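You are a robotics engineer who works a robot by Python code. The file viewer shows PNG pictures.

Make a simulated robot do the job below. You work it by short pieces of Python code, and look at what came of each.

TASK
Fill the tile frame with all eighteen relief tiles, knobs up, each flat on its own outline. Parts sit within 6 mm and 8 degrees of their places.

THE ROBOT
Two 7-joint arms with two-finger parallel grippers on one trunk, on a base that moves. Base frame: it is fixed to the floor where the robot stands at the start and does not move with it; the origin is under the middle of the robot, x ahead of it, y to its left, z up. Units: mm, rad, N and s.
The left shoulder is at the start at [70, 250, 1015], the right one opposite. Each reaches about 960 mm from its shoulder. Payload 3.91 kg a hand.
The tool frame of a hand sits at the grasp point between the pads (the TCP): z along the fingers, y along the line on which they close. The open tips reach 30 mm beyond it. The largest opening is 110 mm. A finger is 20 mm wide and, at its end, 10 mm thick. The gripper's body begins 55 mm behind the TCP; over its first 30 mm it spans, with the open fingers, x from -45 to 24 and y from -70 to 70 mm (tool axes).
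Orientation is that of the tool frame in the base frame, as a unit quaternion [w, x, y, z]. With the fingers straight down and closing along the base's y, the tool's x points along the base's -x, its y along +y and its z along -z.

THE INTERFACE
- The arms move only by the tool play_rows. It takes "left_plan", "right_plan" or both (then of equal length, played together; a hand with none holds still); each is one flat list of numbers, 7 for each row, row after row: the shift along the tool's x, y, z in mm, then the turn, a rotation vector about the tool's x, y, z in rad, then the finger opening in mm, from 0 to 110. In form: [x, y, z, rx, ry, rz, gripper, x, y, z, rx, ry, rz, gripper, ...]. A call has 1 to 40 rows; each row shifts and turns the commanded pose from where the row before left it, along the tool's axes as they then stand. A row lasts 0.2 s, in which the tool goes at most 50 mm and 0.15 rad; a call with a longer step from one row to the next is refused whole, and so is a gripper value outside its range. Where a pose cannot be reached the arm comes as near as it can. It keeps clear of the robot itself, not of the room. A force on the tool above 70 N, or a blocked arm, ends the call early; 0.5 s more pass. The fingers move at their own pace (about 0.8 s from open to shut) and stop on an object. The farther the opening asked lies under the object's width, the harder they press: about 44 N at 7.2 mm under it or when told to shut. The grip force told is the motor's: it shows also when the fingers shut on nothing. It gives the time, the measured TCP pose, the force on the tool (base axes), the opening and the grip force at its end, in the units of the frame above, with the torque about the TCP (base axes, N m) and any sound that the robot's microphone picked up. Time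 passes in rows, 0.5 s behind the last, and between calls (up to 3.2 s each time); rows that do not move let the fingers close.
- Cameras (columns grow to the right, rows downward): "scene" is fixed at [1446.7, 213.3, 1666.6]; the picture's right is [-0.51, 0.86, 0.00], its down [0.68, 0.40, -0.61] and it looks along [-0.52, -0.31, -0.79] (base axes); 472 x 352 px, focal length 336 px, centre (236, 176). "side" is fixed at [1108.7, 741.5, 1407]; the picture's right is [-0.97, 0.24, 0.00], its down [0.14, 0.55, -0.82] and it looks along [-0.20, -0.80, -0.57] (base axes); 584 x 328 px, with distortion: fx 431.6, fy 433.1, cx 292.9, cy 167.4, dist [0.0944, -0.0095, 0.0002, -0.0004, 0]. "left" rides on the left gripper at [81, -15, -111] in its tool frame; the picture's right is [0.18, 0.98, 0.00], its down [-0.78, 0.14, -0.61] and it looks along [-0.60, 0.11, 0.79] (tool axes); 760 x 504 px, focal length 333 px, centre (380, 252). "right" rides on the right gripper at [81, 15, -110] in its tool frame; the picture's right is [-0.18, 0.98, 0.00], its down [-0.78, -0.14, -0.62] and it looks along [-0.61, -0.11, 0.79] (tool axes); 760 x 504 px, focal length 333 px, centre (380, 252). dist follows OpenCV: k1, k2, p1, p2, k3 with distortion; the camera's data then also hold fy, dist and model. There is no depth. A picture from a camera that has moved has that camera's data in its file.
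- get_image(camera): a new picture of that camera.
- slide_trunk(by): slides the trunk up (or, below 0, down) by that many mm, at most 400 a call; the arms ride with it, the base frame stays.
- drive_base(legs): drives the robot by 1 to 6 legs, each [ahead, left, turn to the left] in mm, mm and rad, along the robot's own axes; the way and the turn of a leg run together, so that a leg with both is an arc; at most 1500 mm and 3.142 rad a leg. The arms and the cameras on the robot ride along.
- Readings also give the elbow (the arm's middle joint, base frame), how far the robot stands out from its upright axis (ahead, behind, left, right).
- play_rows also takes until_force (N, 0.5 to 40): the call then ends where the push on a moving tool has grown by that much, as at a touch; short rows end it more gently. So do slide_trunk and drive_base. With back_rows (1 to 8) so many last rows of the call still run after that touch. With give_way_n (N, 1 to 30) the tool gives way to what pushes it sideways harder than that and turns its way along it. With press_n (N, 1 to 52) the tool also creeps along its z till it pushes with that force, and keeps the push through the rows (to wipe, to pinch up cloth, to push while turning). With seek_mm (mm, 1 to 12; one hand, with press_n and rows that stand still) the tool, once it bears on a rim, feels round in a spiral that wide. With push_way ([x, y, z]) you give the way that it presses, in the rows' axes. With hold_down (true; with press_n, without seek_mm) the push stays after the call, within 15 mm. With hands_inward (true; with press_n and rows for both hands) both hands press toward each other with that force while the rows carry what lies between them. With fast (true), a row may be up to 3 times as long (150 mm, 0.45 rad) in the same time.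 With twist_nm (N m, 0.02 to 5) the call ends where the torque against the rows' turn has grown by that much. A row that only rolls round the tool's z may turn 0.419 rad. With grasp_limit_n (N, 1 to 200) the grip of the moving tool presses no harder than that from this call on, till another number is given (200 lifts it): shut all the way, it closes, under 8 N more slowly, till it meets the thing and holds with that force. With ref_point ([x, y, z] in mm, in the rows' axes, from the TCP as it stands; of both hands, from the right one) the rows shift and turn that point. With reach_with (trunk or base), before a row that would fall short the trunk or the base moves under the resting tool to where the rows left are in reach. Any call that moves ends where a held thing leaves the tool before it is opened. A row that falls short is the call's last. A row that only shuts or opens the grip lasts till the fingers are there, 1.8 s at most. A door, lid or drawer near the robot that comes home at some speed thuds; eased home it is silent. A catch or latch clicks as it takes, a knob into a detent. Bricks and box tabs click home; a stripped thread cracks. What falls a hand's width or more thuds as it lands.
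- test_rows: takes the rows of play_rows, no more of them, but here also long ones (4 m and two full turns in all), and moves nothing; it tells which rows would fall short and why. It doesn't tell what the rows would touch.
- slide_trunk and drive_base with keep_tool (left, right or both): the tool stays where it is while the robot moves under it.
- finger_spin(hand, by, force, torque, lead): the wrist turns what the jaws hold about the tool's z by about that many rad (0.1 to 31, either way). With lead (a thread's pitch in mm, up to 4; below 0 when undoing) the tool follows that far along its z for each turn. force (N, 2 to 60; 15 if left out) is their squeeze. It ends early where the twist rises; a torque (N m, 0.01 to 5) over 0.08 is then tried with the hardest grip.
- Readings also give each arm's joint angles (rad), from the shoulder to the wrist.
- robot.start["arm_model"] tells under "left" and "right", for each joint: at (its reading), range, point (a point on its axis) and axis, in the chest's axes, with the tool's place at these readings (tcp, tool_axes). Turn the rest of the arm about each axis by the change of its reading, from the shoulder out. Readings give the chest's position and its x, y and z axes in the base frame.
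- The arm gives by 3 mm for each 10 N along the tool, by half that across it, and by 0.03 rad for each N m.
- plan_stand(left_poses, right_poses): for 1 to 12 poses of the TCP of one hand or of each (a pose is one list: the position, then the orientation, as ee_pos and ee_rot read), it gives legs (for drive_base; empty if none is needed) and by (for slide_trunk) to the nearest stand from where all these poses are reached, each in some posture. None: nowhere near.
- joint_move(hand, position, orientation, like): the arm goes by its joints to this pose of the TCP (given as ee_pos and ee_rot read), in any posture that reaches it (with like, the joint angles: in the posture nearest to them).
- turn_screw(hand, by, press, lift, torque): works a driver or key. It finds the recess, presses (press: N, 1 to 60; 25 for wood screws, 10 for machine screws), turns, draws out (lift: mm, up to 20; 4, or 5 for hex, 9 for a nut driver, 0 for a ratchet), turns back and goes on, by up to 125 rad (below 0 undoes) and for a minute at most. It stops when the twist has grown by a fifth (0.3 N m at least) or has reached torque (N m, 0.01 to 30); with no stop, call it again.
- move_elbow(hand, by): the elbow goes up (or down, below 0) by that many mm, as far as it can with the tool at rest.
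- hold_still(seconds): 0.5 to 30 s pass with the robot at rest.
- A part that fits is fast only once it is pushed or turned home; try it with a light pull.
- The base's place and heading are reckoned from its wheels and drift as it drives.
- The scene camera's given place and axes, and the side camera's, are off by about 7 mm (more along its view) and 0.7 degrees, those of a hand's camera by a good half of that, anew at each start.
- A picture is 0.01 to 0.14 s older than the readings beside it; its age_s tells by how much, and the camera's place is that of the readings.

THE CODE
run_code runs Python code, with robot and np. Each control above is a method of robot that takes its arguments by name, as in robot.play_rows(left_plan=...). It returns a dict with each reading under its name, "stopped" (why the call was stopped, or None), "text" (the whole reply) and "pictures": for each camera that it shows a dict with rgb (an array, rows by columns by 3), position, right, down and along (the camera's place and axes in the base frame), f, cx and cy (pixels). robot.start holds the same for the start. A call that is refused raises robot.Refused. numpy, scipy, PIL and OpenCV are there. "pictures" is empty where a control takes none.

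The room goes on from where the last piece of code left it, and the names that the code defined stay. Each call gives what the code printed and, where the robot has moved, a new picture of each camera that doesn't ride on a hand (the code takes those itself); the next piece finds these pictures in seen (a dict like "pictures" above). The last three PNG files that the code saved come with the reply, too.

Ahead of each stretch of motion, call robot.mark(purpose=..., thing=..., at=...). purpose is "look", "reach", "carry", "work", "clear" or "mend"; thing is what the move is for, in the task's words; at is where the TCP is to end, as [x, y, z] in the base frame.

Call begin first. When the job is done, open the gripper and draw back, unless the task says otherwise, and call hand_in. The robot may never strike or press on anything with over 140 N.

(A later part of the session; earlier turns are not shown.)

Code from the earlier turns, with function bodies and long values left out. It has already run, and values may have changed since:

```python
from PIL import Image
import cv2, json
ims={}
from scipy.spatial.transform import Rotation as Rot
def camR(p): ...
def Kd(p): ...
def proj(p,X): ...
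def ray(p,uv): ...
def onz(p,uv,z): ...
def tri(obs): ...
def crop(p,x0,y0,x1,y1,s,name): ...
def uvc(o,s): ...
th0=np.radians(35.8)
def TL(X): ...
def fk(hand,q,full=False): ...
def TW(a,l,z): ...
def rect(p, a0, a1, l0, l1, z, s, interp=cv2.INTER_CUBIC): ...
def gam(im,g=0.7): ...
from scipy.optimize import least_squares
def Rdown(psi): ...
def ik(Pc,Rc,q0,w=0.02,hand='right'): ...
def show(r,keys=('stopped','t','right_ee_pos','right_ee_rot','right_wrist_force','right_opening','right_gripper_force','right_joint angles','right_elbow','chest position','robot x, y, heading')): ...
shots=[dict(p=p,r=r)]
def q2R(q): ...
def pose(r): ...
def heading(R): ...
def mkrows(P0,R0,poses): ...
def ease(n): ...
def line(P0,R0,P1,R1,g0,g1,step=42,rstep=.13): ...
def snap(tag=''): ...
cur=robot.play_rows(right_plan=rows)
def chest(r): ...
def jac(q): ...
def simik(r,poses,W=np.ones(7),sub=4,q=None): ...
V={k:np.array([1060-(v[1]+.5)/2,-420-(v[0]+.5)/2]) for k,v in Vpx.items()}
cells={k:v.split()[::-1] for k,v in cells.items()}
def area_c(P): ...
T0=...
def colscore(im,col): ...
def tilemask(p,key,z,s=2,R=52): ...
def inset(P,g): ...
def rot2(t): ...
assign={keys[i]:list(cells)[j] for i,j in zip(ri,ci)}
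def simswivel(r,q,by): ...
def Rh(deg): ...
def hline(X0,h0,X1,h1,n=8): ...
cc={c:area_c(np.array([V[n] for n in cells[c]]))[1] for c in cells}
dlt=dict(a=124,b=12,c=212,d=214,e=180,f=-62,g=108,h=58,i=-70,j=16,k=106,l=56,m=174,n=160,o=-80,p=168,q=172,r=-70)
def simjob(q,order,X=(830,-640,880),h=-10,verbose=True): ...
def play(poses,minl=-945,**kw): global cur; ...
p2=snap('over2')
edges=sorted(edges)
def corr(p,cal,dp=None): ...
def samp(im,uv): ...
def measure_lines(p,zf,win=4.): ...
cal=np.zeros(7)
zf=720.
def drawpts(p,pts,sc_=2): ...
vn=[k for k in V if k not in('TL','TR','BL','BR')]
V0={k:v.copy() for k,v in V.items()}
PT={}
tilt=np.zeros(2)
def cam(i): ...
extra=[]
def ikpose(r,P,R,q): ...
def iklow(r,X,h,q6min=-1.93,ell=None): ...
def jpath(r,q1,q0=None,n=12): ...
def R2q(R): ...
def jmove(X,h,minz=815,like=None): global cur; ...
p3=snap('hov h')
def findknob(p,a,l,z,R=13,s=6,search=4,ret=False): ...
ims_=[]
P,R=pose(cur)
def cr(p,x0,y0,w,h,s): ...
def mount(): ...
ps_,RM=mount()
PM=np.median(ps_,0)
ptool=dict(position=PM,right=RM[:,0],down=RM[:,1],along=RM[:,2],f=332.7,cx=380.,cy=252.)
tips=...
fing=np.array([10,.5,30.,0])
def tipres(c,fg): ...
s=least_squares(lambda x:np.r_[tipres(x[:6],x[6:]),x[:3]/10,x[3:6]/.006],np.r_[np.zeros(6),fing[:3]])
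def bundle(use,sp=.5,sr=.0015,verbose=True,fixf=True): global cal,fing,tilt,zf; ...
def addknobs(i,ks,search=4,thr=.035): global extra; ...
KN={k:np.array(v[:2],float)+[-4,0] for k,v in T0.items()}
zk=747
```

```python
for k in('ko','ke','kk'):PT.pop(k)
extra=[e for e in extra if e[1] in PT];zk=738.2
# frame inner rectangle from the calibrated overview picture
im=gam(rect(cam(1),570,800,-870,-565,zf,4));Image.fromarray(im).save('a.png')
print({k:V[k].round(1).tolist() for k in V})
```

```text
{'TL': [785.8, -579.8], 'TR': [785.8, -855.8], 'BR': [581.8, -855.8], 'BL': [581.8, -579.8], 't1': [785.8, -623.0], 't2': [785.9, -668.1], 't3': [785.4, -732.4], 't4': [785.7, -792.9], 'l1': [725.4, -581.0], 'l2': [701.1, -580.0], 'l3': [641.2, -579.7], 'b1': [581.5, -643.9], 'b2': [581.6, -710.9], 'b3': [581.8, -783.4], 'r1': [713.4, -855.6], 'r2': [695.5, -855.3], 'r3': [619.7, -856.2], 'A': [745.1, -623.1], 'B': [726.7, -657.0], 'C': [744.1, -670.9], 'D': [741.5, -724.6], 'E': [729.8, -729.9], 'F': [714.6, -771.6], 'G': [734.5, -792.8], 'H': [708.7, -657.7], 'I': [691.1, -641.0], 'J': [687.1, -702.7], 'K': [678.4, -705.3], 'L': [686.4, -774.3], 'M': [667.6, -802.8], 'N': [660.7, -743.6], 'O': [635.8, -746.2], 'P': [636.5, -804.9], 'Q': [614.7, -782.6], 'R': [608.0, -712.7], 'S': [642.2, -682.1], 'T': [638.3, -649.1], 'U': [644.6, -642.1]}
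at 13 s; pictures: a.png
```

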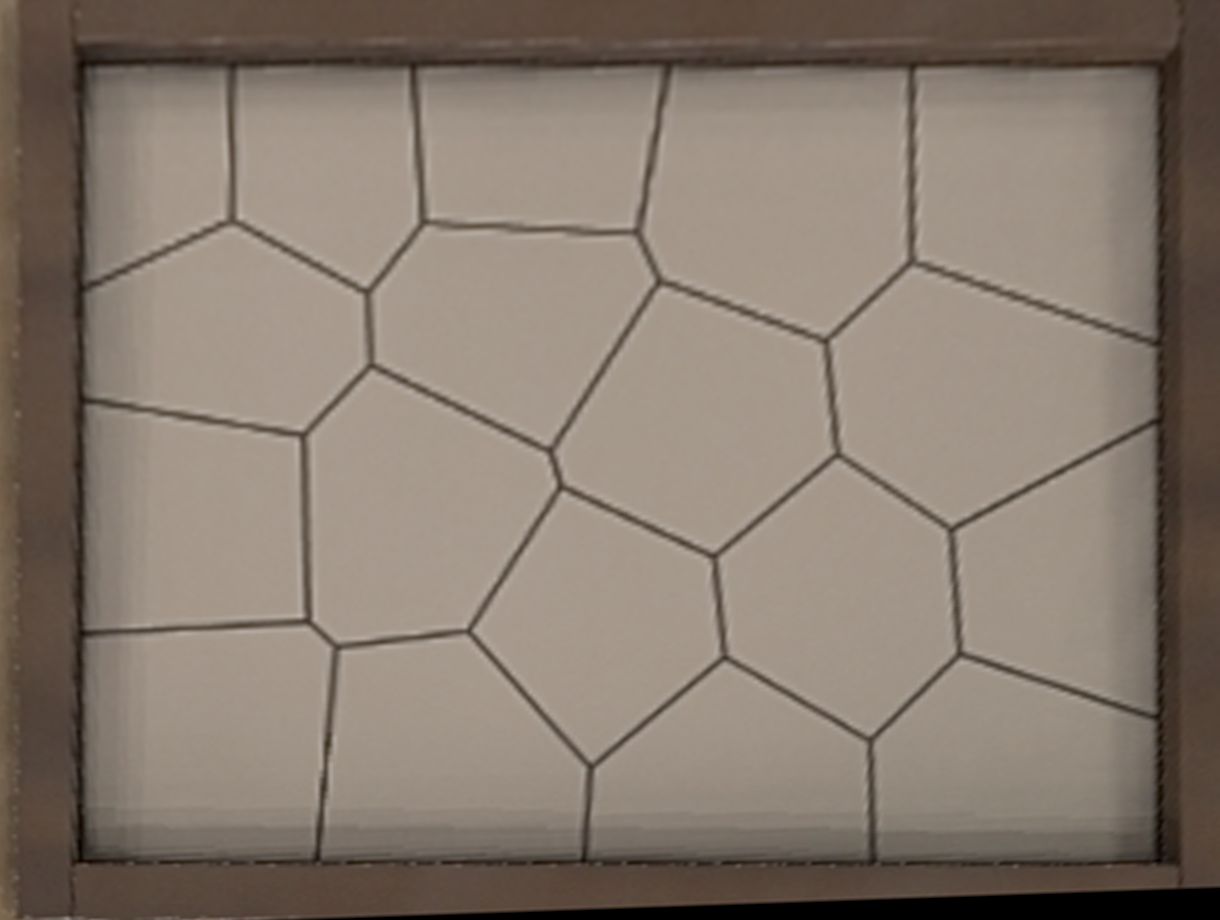

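```python
cornuv={k:proj(cam(1),TW(800-(v+.5)/4,-565-(u+.5)/4,zf))[0] for k,(u,v) in dict(TL=(83,62.5),TR=(1161,64),BR=(1161,862.5),BL=(81.5,861.5)).items()}
def zfl(X): return zf+(np.array(X)[:2]-[684,-718])@tilt
def cellpolys():
    global CP,cc,W_
    W_={k:v.copy() for k,v in V.items()}
    for k,u in cornuv.items():
        X=TL(onz(cam(1),[u],zf))[0];X=TL(onz(cam(1),[u],zfl(X)))[0];W_[k]=X[:2]
    side=dict(t=('TL','TR'),l=('TL','BL'),b=('BL','BR'),r=('TR','BR'))
    for e in edges:
        for i in(0,1):
            if len(e[i])==2:
                a,b=V[e[1-i]],V[e[i]];c,d=[W_[n] for n in side[e[i][0]]]
                t=np.linalg.solve(np.c_[b-a,c-d],c-a)[0];W_[e[i]]=a+(b-a)*t
    CP={};cc={}
    for c,vs in cells.items():
        P=np.array([W_[n] for n in vs]);cc[c]=area_c(P)[1];CP[c]=P-cc[c]
cellpolys()
def safe_inset(P,g):
    return inset(P,g)
def sil_edges(p,c,ps,z0,z1,g):
    Q=inset(CP[c],g)@rot2(ps[2]).T+ps[:2];cam_=TL(p['position'])[0];out=[]
    for i in range(len(Q)):
        a,b=Q[i],Q[(i+1)%len(Q)];d=(b-a)/np.linalg.norm(b-a);n=np.array([d[1],-d[0]])
        out.append((a,b,z0 if (cam_[:2]-a)@n>0 else z1,n))
    return out
def fingermask(op):
    m=np.zeros((504,760),np.uint8);pc=corr(ptool,cal)
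    for sg in(1,-1):
        y0=op/2-.5
        X=[[x,sg*y,z] for x in(-10.5,10.5) for y,z in((y0,30.5),(y0+11.5,30.5),(y0+12,5),(y0+21,3),(y0+26,-50),(y0,-50))]
        cv2.fillConvexPoly(m,cv2.convexHull(proj(pc,X).round().astype(np.int32)),1)
    cv2.fillConvexPoly(m,np.array([[148,346],[654,284],[735,375],[760,504],[50,504],[92,432]],np.int32),1)
    return cv2.dilate(m,np.ones((5,5),np.uint8))
def measure_tile(p,op,k,ps,z0,z1,g,win=5.):
    c=assign[k];col=T0[k][2];im=p['rgb'].astype(np.float32);fm=fingermask(op);out=[]
    for ei,(a,b,z,n) in enumerate(sil_edges(p,c,ps,z0,z1,g)):
        Ln=np.linalg.norm(b-a)
        if Ln<8:continue
        t=np.arange(3.5,Ln-3.4,1.5)/Ln;X=a+(b-a)*t[:,None];uv=proj(p,TW(X[:,0],X[:,1],np.full(len(t),z)))
        ue=proj(p,TW([a[0],b[0],a[0]+n[0]],[a[1],b[1],a[1]+n[1]],[z]*3));d=ue[1]-ue[0];d/=np.linalg.norm(d);nn=np.array([-d[1],d[0]])
        if nn@(ue[2]-ue[0])<0:nn=-nn
        W=win+4;s=np.arange(-W,W+.01,.25);G=uv[:,None,:]+s[None,:,None]*nn
        pr=(samp(im,G)+samp(im,G+d*.8)+samp(im,G-d*.8))/3
        for i in range(len(uv)):
            if G[i].min()<1 or G[i,:,0].max()>758 or G[i,:,1].max()>500:continue
            cs=colscore(pr[i],col)-CTH[col]
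            zc=np.where((cs[:-1]>0)&(cs[1:]<=0)&(np.abs(s[:-1])<=win))[0]
            if len(zc)==0:continue
            j=zc[-1] if len(zc)<3 else None
            if j is None:continue
            ji=np.arange(max(0,j-14),j-7);jo=np.arange(j+8,min(len(s),j+15))
            gg=G[i,j-14 if j>14 else 0:j+15].round().astype(int)
            if fm[gg[:,1],gg[:,0]].any():continue
            ci,co=pr[i,ji].mean(0),pr[i,jo].mean(0)
            if cs[ji].mean()<.15 or cs[jo].mean()>-.1:continue
            chi,cho=ci/ci.sum(),co/co.sum();ch=pr[i]/pr[i].sum(1,keepdims=True)
            uo=co/np.linalg.norm(co);w=ci-uo*(ci@uo);u=pr[i]@w/(ci@w)
            jj=np.arange(j-7,j+8);cr_=jj[(u[jj]>.5)&(u[jj+1]<=.5)]
            if len(cr_)!=1:continue
            j=cr_[0];s0=s[j]+.25*(u[j]-.5)/(u[j]-u[j+1]);out.append((ei,uv[i]+nn*s0))
    return out
CTH=dict(B=-.35,T=-.05,O=0,Y=-.25)
def tile_res(p,k,ps,z0,z1,g,ms):
    if not ms:return np.zeros(0)
    E=sil_edges(p,assign[k],ps,z0,z1,g);ei=np.array([m[0] for m in ms]);u=np.array([m[1] for m in ms])
    v=np.c_[(u-[p['cx'],p['cy']])/p['f'],np.ones(len(u))]@camR(p);v=TL(v);o=TL(p['position'])[0]
    z=np.array([e[2] for e in E])[ei];X=o[:2]+v[:,:2]*((z-o[2])/v[:,2])[:,None]
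    return ((X-np.array([e[0] for e in E])[ei])*np.array([e[3] for e in E])[ei]).sum(1)
def fit_tile(p,op,k,ps,z0,z1,g,wins=(9,5,3),prior=None):
    ps=np.array(ps,float)
    for w in wins:
        ms=measure_tile(p,op,k,ps,z0,z1,g,w)
        if len(ms)<8:return ps,ms,9
        p0_=ps.copy()
        s=least_squares(lambda x:np.r_[tile_res(p,k,x,z0,z1,g,ms),(x-p0_)*[.03,.03,.5]],ps,loss='cauchy',f_scale=.5 if w<6 else 1.5);ps=s.x
    r=tile_res(p,k,ps,z0,z1,g,ms);return ps,ms,float(np.sqrt(np.mean(r**2)))
def drawtile(p,k,ps,z0,z1,g,ms,sc_=4,half=None):
    Q=inset(CP[assign[k]],g)@rot2(ps[2]).T+ps[:2];u0=proj(p,TW(Q[:,0],Q[:,1],np.full(len(Q),z0)));u1=proj(p,TW(Q[:,0],Q[:,1],np.full(len(Q),z1)))
    c=(u1.min(0)+u1.max(0))/2;half=half or np.ptp(np.r_[u0,u1],axis=0).max()/2+10;sc_=200/half
    M=np.array([[sc_,0,200-c[0]*sc_],[0,sc_,200-c[1]*sc_]]);im=cv2.warpAffine(gam(p['rgb'],.6),M,(400,400),flags=cv2.INTER_CUBIC)
    f=lambda u:((np.array(u)*sc_+M[:,2])*16).round().astype(np.int32)
    cv2.polylines(im,[f(u1)],True,(255,255,255),1,cv2.LINE_AA,4)
    for e,u in ms:cv2.circle(im,tuple(f(u).tolist()),20,(255,0,0),-1,cv2.LINE_AA,4)
    cv2.putText(im,k,(5,25),0,.9,(255,255,255),2);return im
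for nm,(x,y) in dict(board=(400,60),board2=(380,88),Y=(570,150),B=(350,130),T=(265,205),O=(205,268)).items():
    px=p3['rgb'][y-2:y+3,x-2:x+3].mean((0,1));print(nm,px,[round(float(colscore(px,c)),2) for c in 'BTOY'])
zb,zt,gp=712.,722.,1.5
TP={k:np.array([*(PT['k'+k][:2] if 'k'+k in PT else KN[k]+[0,-2]),np.radians(-dlt[k])]) for k in T0}
obs=[];pics=[]
for k,ii in dict(h=[1,2,3],i=[1,2,3],g=[1,2,3],f=[2,3],p=[0,1,2],d=[0,1,2]).items():
    for i in ii:
        op=shots[i]['r']['right_opening'];ps,ms,e=fit_tile(cam(i),op,k,TP[k],zb,zt,gp);print(k,i,ps[:2],np.degrees(ps[2]).round(1),len(ms),round(e,2));obs.append((k,i,ms))
        if i==ii[-1]:TP[k]=ps;pics.append(drawtile(cam(i),k,ps,zb,zt,gp,ms))
Image.fromarray(np.vstack([np.hstack(pics[:3]),np.hstack(pics[3:])])).save('a.png')
```

```text
board [115.64  93.96  70.28] [-0.87, -0.51, -0.69, -1.07]
board2 [91.36 74.36 55.24] [-0.87, -0.5, -0.7, -1.06]
Y [145.24 106.76  48.88] [-1.79, -0.8, -0.3, 0.21]
B [42.68 50.76 78.44] [1.23, 0.2, -1.63, -3.98]
T [38.36 71.96 70.04] [1.05, 0.99, -2.68, -3.02]
O [127.4   66.16  38.4 ] [-2.13, -1.57, 0.73, 0.14]
h 1 [ 884.05 -583.46] -57.8 125 0.73
h 2 [ 884.45 -584.  ] -57.5 125 0.69
h 3 [ 884.4  -584.21] -57.5 124 0.59
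i 1 [ 884.52 -492.35] 69.1 120 0.41
i 2 [ 884.3  -492.41] 68.9 75 0.38
i 3 [ 884.74 -493.05] 68.8 97 0.42
g 1 [ 884.03 -674.48] -108.3 128 0.4
g 2 [ 883.42 -674.98] -107.4 84 0.27
g 3 [ 883.22 -675.27] -107.6 71 0.24
f 2 [ 885.03 -766.17] 63.2 63 0.89
f 3 [ 884.43 -766.64] 62.7 47 0.79
p 0 [ 784.8  -498.42] -167.9 121 0.59
p 1 [ 784.8  -497.58] -167.6 121 0.43
p 2 [ 785.1  -498.03] -167.8 121 0.59
d 0 [ 882.23 -947.  ] -215.1 104 1.4
d 1 [ 883.33 -947.22] -210.4 97 1.18
d 2 [ 882.84 -947.11] -213.3 103 0.8
at 13 s; pictures: a.png
```

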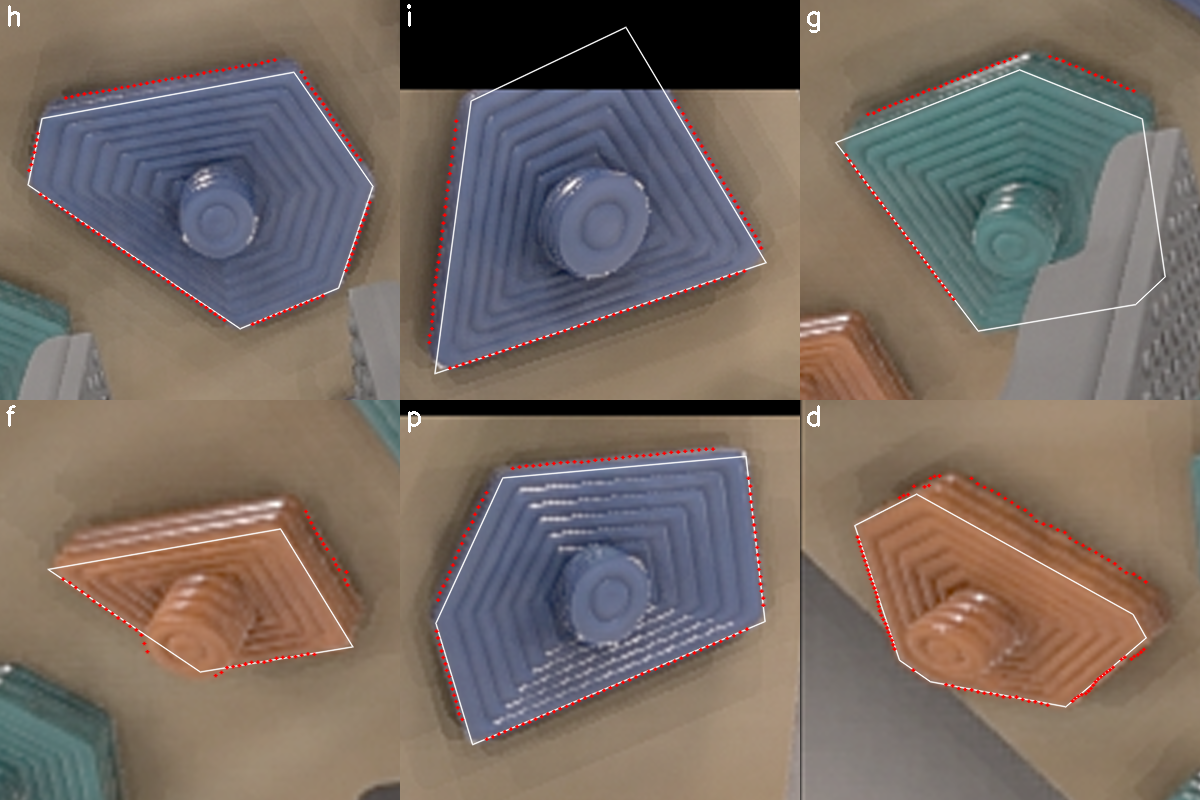

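```python
CTH['O']=-.2
ks=list('higp')
def jointfit(ks,obs):
    def f(x):
        return np.concatenate([tile_res(cam(i),k,x[3+3*ks.index(k):6+3*ks.index(k)],x[0],x[1],x[2],ms) for k,i,ms in obs if k in ks])
    s=least_squares(f,np.r_[zb,zt,gp,np.concatenate([TP[k] for k in ks])],loss='cauchy',f_scale=.3)
    print(s.x[:3],'rms',s.fun.std(),np.sqrt(np.diag(np.linalg.inv(s.jac.T@s.jac)))[:3]*.3*5)
    for j,k in enumerate(ks):TP[k]=s.x[3+3*j:6+3*j]
    return s.x[:3]
zb,zt,gp=jointfit(ks,obs)
obs=[]
for k,ii in dict(h=[0,1,2,3],i=[0,1,2,3],g=[0,1,2,3],f=[0,2,3],p=[0,1,2],d=[0,1,2],b=[1],c=[0,1],q=[0,1]).items():
    for i in ii:
        op=shots[i]['r']['right_opening'];ps,ms,e=fit_tile(cam(i),op,k,TP[k],zb,zt,gp);print(k,i,ps[:2],np.degrees(ps[2]).round(1),len(ms),round(e,2));obs.append((k,i,ms))
    TP[k]=ps
zb,zt,gp=jointfit(list('higpfdbcq'),obs)
for k in 'higpfd':print(k,TP[k][:2],PT['k'+k],rot2(-TP[k][2])@(PT['k'+k][:2]-TP[k][:2]))
for k,i,ms in obs:
    if (k,i) in(('h',3),('p',2),('i',3),('b',1)):
        r_=tile_res(cam(i),k,TP[k],zb,zt,gp,ms);ei=np.array([m[0] for m in ms]);print(k,[(cells[assign[k]][e],round(float(r_[ei==e].mean()),2)) for e in np.unique(ei)])
```

```text
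[712.71 722.14   1.01] rms 0.4130446420371372 [0.64 0.66 0.19]
h 0 [ 883.73 -584.05] -57.6 128 0.4
h 1 [ 883.64 -583.87] -57.6 128 0.5
h 2 [ 884.   -583.74] -57.7 128 0.28
h 3 [ 884.03 -584.07] -58.0 126 0.19
i 0 [ 884.63 -492.33] 68.6 124 0.33
i 1 [ 884.17 -492.65] 69.0 124 0.63
i 2 [ 884.59 -492.78] 69.0 77 0.15
i 3 [ 884.44 -492.74] 68.6 98 0.1
g 0 [ 883.85 -674.64] -107.9 131 0.45
g 1 [ 883.69 -674.32] -108.1 131 0.54
g 2 [ 883.72 -674.59] -107.7 85 0.11
g 3 [ 883.68 -674.85] -107.7 74 0.13
f 0 [ 885.82 -765.77] 62.6 75 2.04
f 2 [ 884.39 -765.84] 62.9 67 0.93
f 3 [ 883.87 -766.24] 62.1 55 0.88
p 0 [ 784.48 -498.53] -167.7 123 0.29
p 1 [ 784.38 -497.47] -167.6 123 0.58
p 2 [ 784.65 -497.85] -167.7 123 0.35
d 0 [ 882.25 -946.64] -214.3 106 1.2
d 1 [ 883.01 -946.86] -211.0 96 0.96
d 2 [ 882.33 -946.36] -213.4 105 0.68
b 1 [ 689.65 -942.29] -11.0 122 1.23
c 0 [ 783.93 -942.62] -215.9 77 0.62
c 1 [ 784.19 -942.44] -215.3 84 1.3
q 0 [ 687.55 -495.85] -168.8 53 1.52
q 1 [ 691.3  -498.07] -169.5 76 0.96
[712.09 722.26   1.1 ] rms 0.7641013996992319 [0.53 0.39 0.12]
h [ 883.95 -584.03] [ 883.94 -583.62  737.33] [-0.35  0.21]
i [ 884.53 -492.59] [ 884.51 -492.62  737.55] [-0.03  0.01]
g [ 883.86 -674.69] [ 882.35 -674.17  738.8 ] [-0.04 -1.6 ]
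p [ 784.57 -498.32] [ 784.25 -498.4   737.69] [0.32 0.01]
f [ 884.22 -765.86] [ 881.81 -764.29  739.08] [0.3  2.86]
d [ 882.57 -946.76] [ 881.97 -946.07  738.39] [ 0.89 -0.23]
h [('F', 0.3), ('L', -0.16), ('M', 0.04), ('r2', -0.49), ('r1', 0.13), ('G', 0.18)]
i [('P', 0.07), ('r3', -0.01), ('r2', -0.18)]
p [('Q', -0.52), ('b3', 0.32), ('BR', -0.29), ('r3', 0.2), ('P', -0.6)]
b [('l3', 2.26), ('U', 0.25), ('I', 0.05), ('l2', 0.32)]
at 13 s; pictures: none, as the robot has not moved
```

```python
zb,zt,gp=712.4,722.2,1.05
cmd=dict(X=np.array([883.4,-581.2,835.]),h=-29.)
def play2(steps,minl=-945,**kw):
    # steps: list of (X table coords, heading, opening), relative to the tracked commanded pose
    global cur
    P0,R0=TW(*cmd['X']),Rh(cmd['h']);poses=[(TW(*X),Rh(h),g) for X,h,g in steps]
    rows=mkrows(P0,R0,poses);o=simik(cur,poses,sub=2);E=np.array([x[1] for x in o])
    if E[:,1].min()<minl: raise RuntimeError('elbow %s'%E.round())
    t0=cur['t'];cur=robot.play_rows(right_plan=rows,**kw);P,R=pose(cur)
    if cur['stopped']: cmd.update(X=TL(P)[0],h=np.degrees(heading(R)-th0))
    else: cmd.update(X=np.array(steps[-1][0],float),h=steps[-1][1])
    print(' rows dt %.1f'%(cur['t']-t0),'stop',cur['stopped'],'| tcp',TL(P)[0].round(1),'h %.1f'%np.degrees(heading(R)-th0),'cmd',np.round(steps[-1][0],1),'F',cur['right_wrist_force'],'open',cur['right_opening'],cur['right_gripper_force'],'| elbow',TL(cur['right_elbow'])[0].round(),'pred',E[-1].round())
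    for ln in cur['text'].split('\n'):
        if not ln.startswith(('t:','left_','right_','trunk','robot x','stands','chest','stops so far','right joints allow','stopped in')): print('  >>',ln)
def seg(X0,h0,X1,h1,g,fr,frxy=None):
    X0=np.array(X0,float);X1=np.array(X1,float);frxy=fr if frxy is None else frxy
    return [(np.r_[X0[:2]+(X1[:2]-X0[:2])*u,X0[2]+(X1[2]-X0[2])*t],h0+(h1-h0)*u,g) for t,u in zip(fr,frxy)]
ZG=756.3;ZH=835.
def pick(k,g_open=40):
    X=np.r_[TP[k][:2],ZG];h=cmd['h']
    st=seg(cmd['X'],h,X,h,g_open,[.25,.6,.85,.97,1],[.5,1,1,1,1])+[(X,h,g_open),(X,h,10),(X,h,10)]+seg(X,h,np.r_[X[:2],ZH],h,10,[.08,.35,.75,1])
    play2(st)
pick('h');p4=snap('held h')
crop(p4,260,90,520,300,5,'a.png')
```

```text
rows dt 3.1 stop None | tcp [ 882.8 -584.1  833.9] h -28.9 cmd [ 884. -584.  835.] F [0.3, -0.8, -1.1] open 17.2 30.1 | elbow [ 610. -822.  948.] pred [ 603. -807.  927.]
at 17 s; pictures: scene, side, r.png, a.png
```

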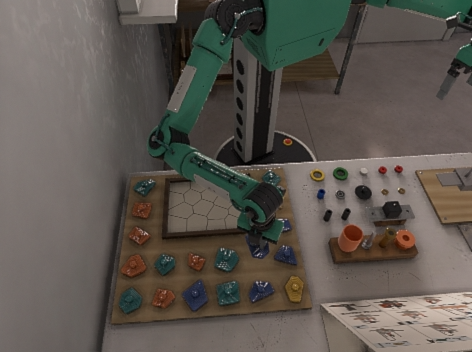

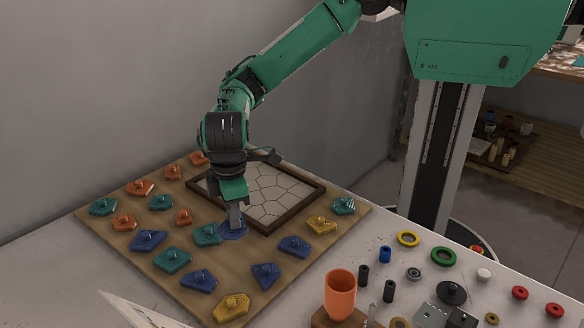

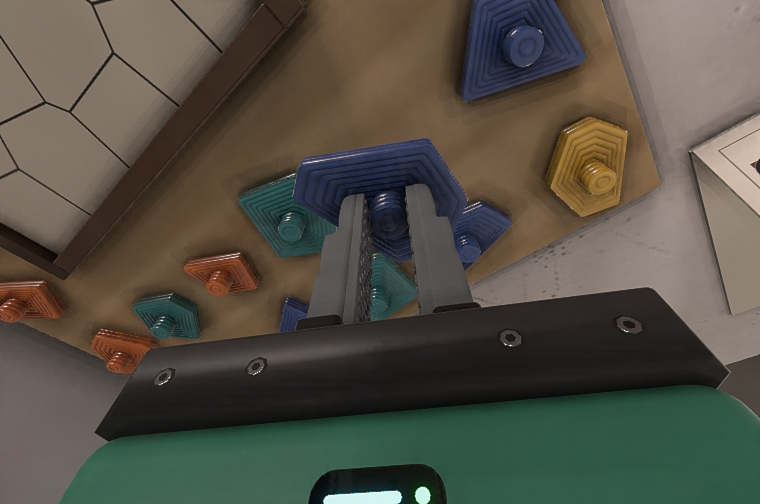

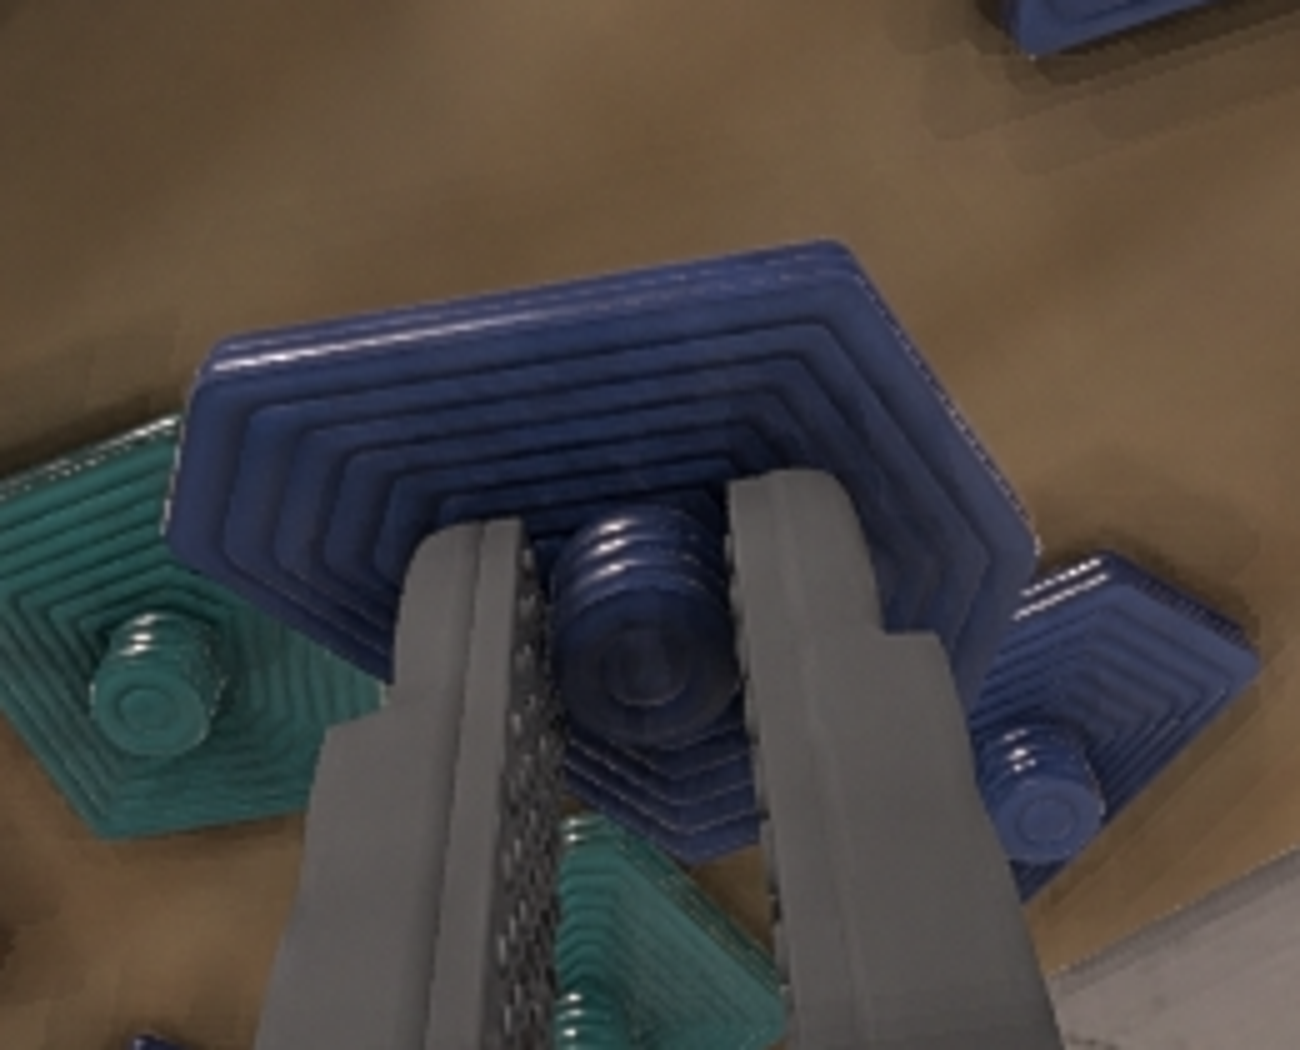

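```python
def toolcam(rgb,X=(0,0,ZG),h=0.):
    pc=corr(ptool,cal);R=Rh(h);q=dict(pc)
    q.update(rgb=rgb,position=TW(*X)+R@pc['position'],right=R@pc['right'],down=R@pc['down'],along=R@pc['along']);return q
def inhand(k,p,ps0,op=17.2,dz=0.,show_=True):
    pc=toolcam(p['rgb']);ps,ms,e=fit_tile(pc,op,k,ps0,zb+dz,zt+dz,gp,wins=(12,6,3))
    s=least_squares(lambda x:tile_res(pc,k,x[:3],zb+x[3],zt+x[3],gp,ms),np.r_[ps,dz],loss='cauchy',f_scale=.3)
    X,s_,r_=findknob(pc,ps[0],ps[1],zk+dz,search=3)
    r_=tile_res(pc,k,ps,zb+dz,zt+dz,gp,ms);ei=np.array([m[0] for m in ms])
    print(' inhand',k,ps[:2],'th %.1f'%np.degrees(ps[2]),'n',len(ms),'rms %.2f'%e,'| free z:',s.x[:2],'%.1f dz %.1f'%(np.degrees(s.x[2]),s.x[3]),'| knob',X[:2],round(s_,3),[(int(e),int((ei==e).sum()),round(float(r_[ei==e].mean()),1)) for e in np.unique(ei)])
    im=drawtile(pc,k,ps,zb+dz,zt+dz,gp,ms)
    return ps,im
IH,im=inhand('h',p4,[0,0,TP['h'][2]-np.radians(cmd['h'])]);print(np.degrees(TP['h'][2])-cmd['h'])
Image.fromarray(im).resize((800,800),Image.BICUBIC).save('a.png')
print(cc[9]);q,e=iklow(cur,(*cc[9],820),29,q6min=-1.88);print(q,e);print(jpath(cur,q).round())
```

```text
inhand h [ 0.87 -0.19] th -29.0 n 55 rms 0.05 | free z: [ 1.05 -0.14] -29.0 dz -0.5 | knob [ 1.87 -0.39] 0.002 [(1, 18, 0.0), (2, 35, -0.0), (5, 2, -0.2)]
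-28.775067549381056
[ 701.99 -809.95]
[-0.45  0.74  0.61  2.06  0.91 -1.88 -0.12] 0.005593071165364608
[[ 881. -584.  836.   nan  609. -822.  944.]
 [ 866. -596.  827.    2.  590. -830.  931.]
 [ 851. -610.  820.    3.  570. -839.  919.]
 [ 836. -626.  813.    4.  549. -848.  909.]
 [ 820. -645.  808.    5.  528. -857.  902.]
 [ 804. -665.  805.    6.  505. -867.  896.]
 [ 788. -687.  803.    6.  482. -877.  893.]
 [ 772. -710.  802.    5.  458. -888.  892.]
 [ 754. -735.  804.    5.  434. -898.  893.]
 [ 737. -760.  808.    3.  411. -908.  897.]
 [ 719. -785.  814.    2.  387. -918.  903.]
 [ 700. -810.  822.   nan  364. -928.  911.]]
at 17 s; pictures: a.png
```

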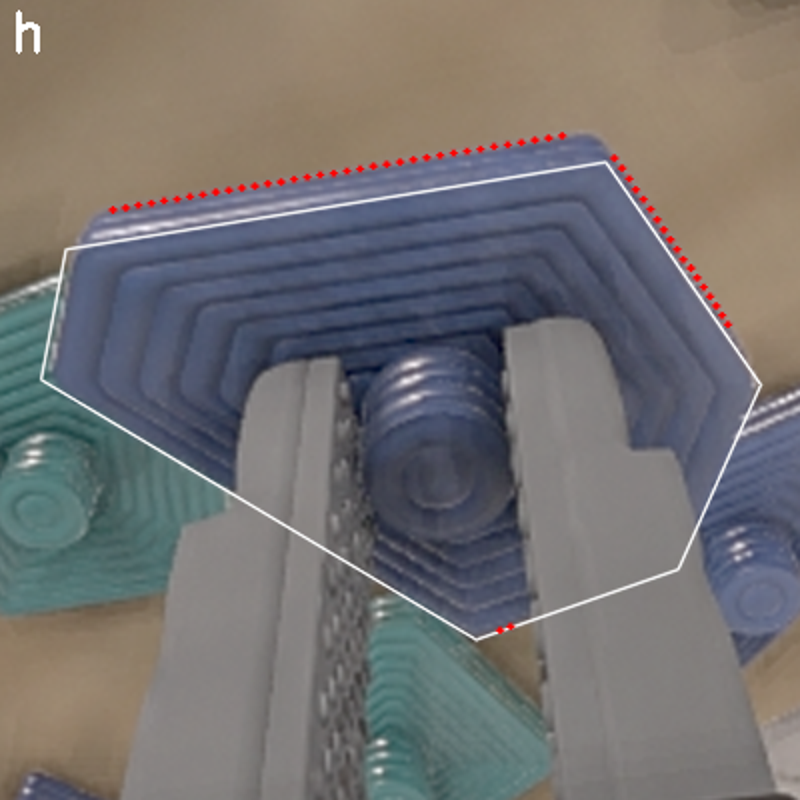

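```python
def elb(r,X,h,q6=-1.88):
    q,e=iklow(r,X,h,q6min=q6);C,RC=chest(r);return TL(C+RC@jac(q)[3][3])[0].round(),round(e,1),q
for c in cells: print(c,cc[c].round(),*elb(cur,(*cc[c],815),0))
for k in 'abcdjlor': print(k,*elb(cur,(*TP[k][:2],825),-90 if k in 'abcdj' else 0))
```

```text
1 [ 760. -603.] [ 520. -869.  907.] 0.0 [ 0.13  0.82 -0.16  2.01  0.89 -1.88  0.88]
2 [ 759. -647.] [ 493. -886.  907.] 0.0 [ 0.01  0.83 -0.    2.02  0.89 -1.88  0.78]
3 [ 764. -699.] [ 467. -899.  907.] 0.0 [-0.09  0.83  0.17  1.99  0.88 -1.88  0.64]
4 [ 753. -761.] [ 429. -913.  907.] 0.0 [-0.24  0.8   0.38  1.98  0.88 -1.88  0.49]
5 [ 754. -826.] [ 407. -919.  907.] 0.0 [-0.31  0.78  0.55  1.9   0.87 -1.88  0.31]
6 [ 716. -622.] [ 482. -892.  907.] 0.0 [-0.03  0.84 -0.05  2.14  0.89 -1.88  0.9 ]
7 [ 720. -692.] [ 437. -911.  907.] 0.0 [-0.21  0.81  0.21  2.12  0.89 -1.88  0.7 ]
8 [ 695. -740.] [ 386. -922.  907.] 0.0 [-0.38  0.76  0.42  2.15  0.89 -1.88  0.58]
9 [ 702. -810.] [ 362. -924.  907.] 0.0 [-0.45  0.73  0.6   2.06  0.89 -1.88  0.37]
10 [ 669. -613.] [ 460. -902.  907.] 0.0 [-0.12  0.84 -0.05  2.27  0.87 -1.88  0.99]
11 [ 672. -668.] [ 415. -917.  907.] 0.0 [-0.29  0.8   0.19  2.26  0.87 -1.88  0.81]
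12 [ 644. -716.] [ 354. -925.  907.] 0.0 [-0.48  0.73  0.41  2.3   0.86 -1.88  0.67]
13 [ 650. -776.] [ 324. -924.  907.] 0.0 [-0.55  0.67  0.6   2.23  0.88 -1.88  0.47]
14 [ 656. -833.] [ 308. -922.  907.] 0.0 [-0.58  0.64  0.74  2.14  0.89 -1.88  0.3 ]
15 [ 614. -616.] [ 419. -916.  907.] 0.0 [-0.28  0.82 -0.    2.41  0.83 -1.88  1.04]
16 [ 610. -676.] [ 352. -925.  907.] 0.0 [-0.49  0.73  0.29  2.41  0.83 -1.88  0.81]
17 [ 605. -748.] [ 290. -920.  907.] 0.0 [-0.63  0.62  0.57  2.37  0.84 -1.88  0.54]
18 [ 606. -819.] [ 260. -912.  907.] 0.0 [-0.68  0.55  0.78  2.27  0.87 -1.88  0.31]
a [ 231. -910.  916.] 0.0 [-0.74  0.5   1.07  2.08  0.92 -1.88  1.53]
b [ 331. -933.  916.] 0.0 [-0.54  0.7   0.91  1.87  0.9  -1.88  1.59]
c [ 426. -924.  918.] 0.0 [-0.26  0.82  0.72  1.62  0.82 -1.88  1.56]
d [ 530. -876.  920.] 0.0 [ 0.17  0.83  0.53  1.28  0.6  -1.88  1.4 ]
j [ 652. -784.  970.] 0.0 [ 0.74  0.71  0.62  0.77  0.   -1.75  1.1 ]
l [ 622. -769.  922.] 0.0 [ 0.58  0.65  0.18  1.15  0.43 -1.88  0.03]
o [ 656. -632.  922.] 0.0 [ 0.78  0.35 -0.18  1.13  0.4  -1.88  0.45]
r [ 559. -848.  917.] 0.0 [ 0.31  0.84 -0.73  2.4   0.88 -1.88  1.54]
at 17 s; pictures: none, as the robot has not moved
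```

```python
def jmove(X,h,minz=797,minl=-925):
    global cur
    q,e=iklow(cur,X,h,q6min=-1.87)
    if e>1: raise RuntimeError('ik %.1f'%e)
    jp=jpath(cur,q)
    if jp[:,5].min()<minl or jp[:,2].min()<minz or jp[:,6].min()<830: raise RuntimeError('path\n%s'%jp.round())
    t0=cur['t'];cur=robot.joint_move(hand='right',position=[float(x) for x in TW(*X)],orientation=R2q(Rh(h)),like=[float(x) for x in q])
    P,R=pose(cur);cmd.update(X=np.array(X,float),h=h)
    print(' jm dt %.1f'%(cur['t']-t0),'stop',cur['stopped'],'| tcp',TL(P)[0].round(1),'cmd',np.round(X,1),'h %.1f'%np.degrees(heading(R)-th0),'open',cur['right_opening'],'| elbow',TL(cur['right_elbow'])[0].round(),'pred',jp[-1,4:].round(),'dq',np.abs(np.array(cur['right_joint angles'])-q).max().round(2),'chest',cur['chest position'][2],'sag',jp[:,2].min().round())
    for ln in cur['text'].split('\n'):
        if not ln.startswith(('t:','left_','right_','trunk','robot x','stands','chest','stops so far','right joints allow')): print('  >>',ln)
def wrap(d): return (d+180)%360-180
def placepose(k,IH,hnear):
    h=hnear+wrap(-np.degrees(IH[2])-hnear);return cc[assign[k]]-rot2(np.radians(h))@IH[:2],h
XY,hp=placepose('h',IH,29);ZP=ZG+zf-zb;print(XY,hp,ZP)
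robot.mark(purpose='carry',thing='blue relief tile to its outline',at=[float(x) for x in TW(*XY,ZP)])
cur=robot.slide_trunk(by=35);show(cur,('stopped','chest position'))
jmove((*XY,815),hp)
p5=snap('place h');crop(p5,200,0,600,330,3,'a.png')
```

```text
[ 701.14 -810.21] 29.005090251605907 763.3611500054263
  stopped None
  chest position [399.9, -242.5, 1213.5]
  elbowTL [[ 610.07 -822.95  982.  ]] tcpTL [[ 883.45 -583.41  868.1 ]]
 jm dt 2.8 stop None | tcp [ 700.2 -810.6  816.4] cmd [ 701.1 -810.2  815. ] h 29.0 open 17.2 | elbow [ 351. -911.  931.] pred [ 351. -894.  914.] dq 0.05 chest 1212.6 sag 814.0
at 20 s; pictures: scene, side, r.png, a.png
```

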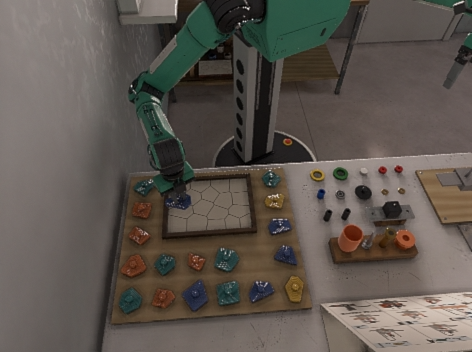

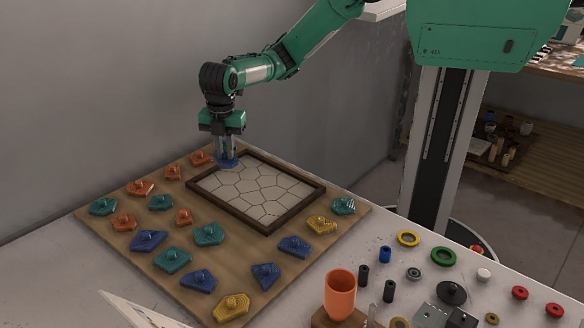

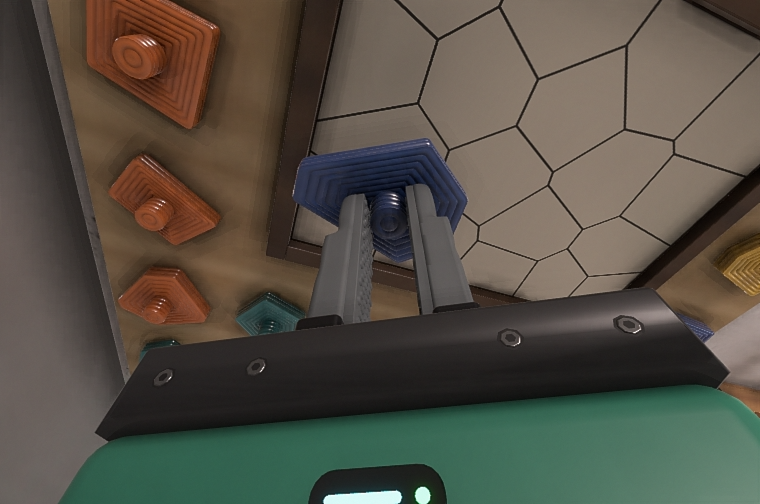

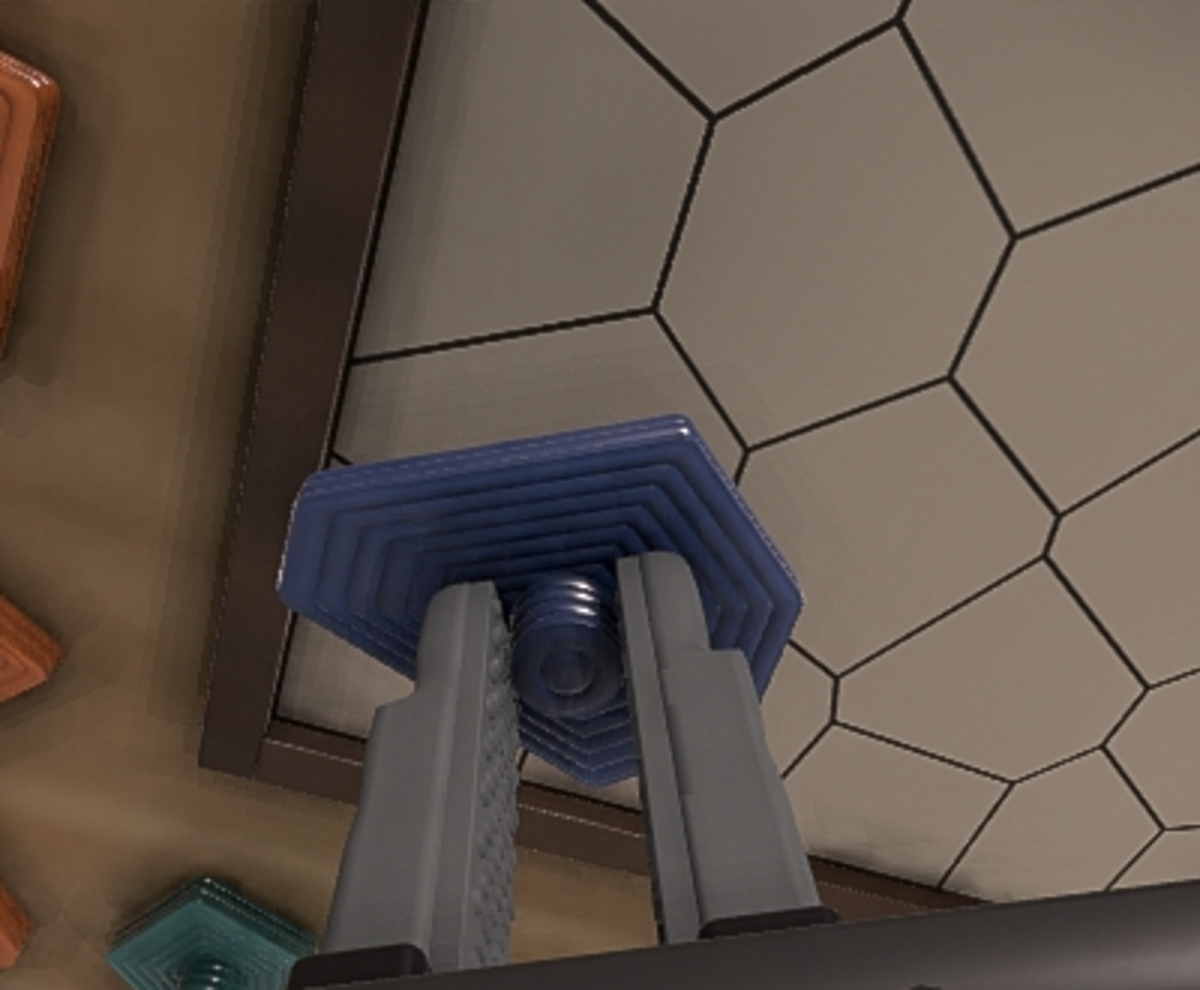

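```python
_ml=measure_lines
def lines_for(i,win):
    p=cam(i);fm=fingermask(shots[i]['r']['right_opening'])
    return [(e,u) for e,u in _ml(p,zf,win) if not fm[int(u[1]),int(u[0])]]
for i in(4,5): shots[i]['lines']=lines_for(i,6)
for k in 'bcoemnljk':
    if 'k'+k in PT: PT.pop('k'+k)
KN.update({k:TP[k][:2].copy() for k in 'bcq'})
addknobs(5,'bcd');addknobs(1,'bcqr',thr=.03);addknobs(4,'igf')
from collections import Counter
def prune():
    global extra
    cn=Counter(e[1] for e in extra);extra=[e for e in extra if cn[e[1]]>1]
prune()
bundle([0,1,2,3,4,5],verbose=False)
for i in range(6): shots[i]['lines']=lines_for(i,2.5)
bundle([0,1,2,3,4,5]);print(PT);cellpolys()
Image.fromarray(gam(rect(cam(5),575,800,-880,-640,zf,5))).save('a.png');print(W_['TL'],W_['TR'],W_['BR'],W_['BL'])
```

```text
cal [-4.62 -1.53  8.13] [0.11 0.01 0.16] 0.0 sd [0.27 0.51 0.86] [0.09 0.09 0.08] zf 718.9 +-1.0 tilt [-0.37  0.12] fing [ 9.84  0.71 29.92] cost 33.8
cal [-4.62 -1.53  8.13] [0.11 0.   0.15] 0.0 sd [0.27 0.51 0.86] [0.09 0.09 0.08] zf 718.9 +-1.0 tilt [-0.36  0.07] fing [ 9.84  0.7  29.92] cost 34.2
[(0, 'L', 307, 0.05), (0, 'K', 6, 0.64), (1, 'L', 630, 0.05), (1, 'K', 7, 0.37), (2, 'L', 198, 0.04), (2, 'K', 6, 0.22), (3, 'L', 148, 0.04), (3, 'K', 4, 0.26), (4, 'L', 148, 0.04), (4, 'K', 3, 0.24), (5, 'L', 472, 0.04), (5, 'K', 2, 0.09)]
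0 [ 0.21  0.02 -0.06] [-0.31 -0.21 -0.64]
1 [ 0.96 -0.67  0.41] [-0.74  0.47  1.15]
2 [-0.69 -0.34 -0.78] [1.06 2.38 0.16]
3 [0.9  0.52 0.18] [ 0.32 -0.68  0.26]
4 [-0.53  0.21  0.22] [ 0.14  0.1  -0.97]
5 [-0.21 -0.06  0.25] [-0.39 -0.95  1.03]
{'kp': array([ 784.59, -498.65,  737.29]), 'ki': array([ 884.98, -492.79,  737.11]), 'kh': array([ 884.47, -583.9 ,  736.79]), 'kg': array([ 883.11, -674.69,  737.78]), 'kf': array([ 882.47, -764.95,  738.35]), 'kd': array([ 882.71, -947.09,  737.72]), 'kb': array([ 688.26, -941.33,  738.68]), 'kc': array([ 782.09, -941.68,  738.  ]), 'kq': array([ 688.15, -497.93,  738.2 ])}
[ 784.7 -586.2] [ 784.35 -856.06] [ 584.44 -855.98] [ 584.67 -585.81]
at 20 s; pictures: a.png
```

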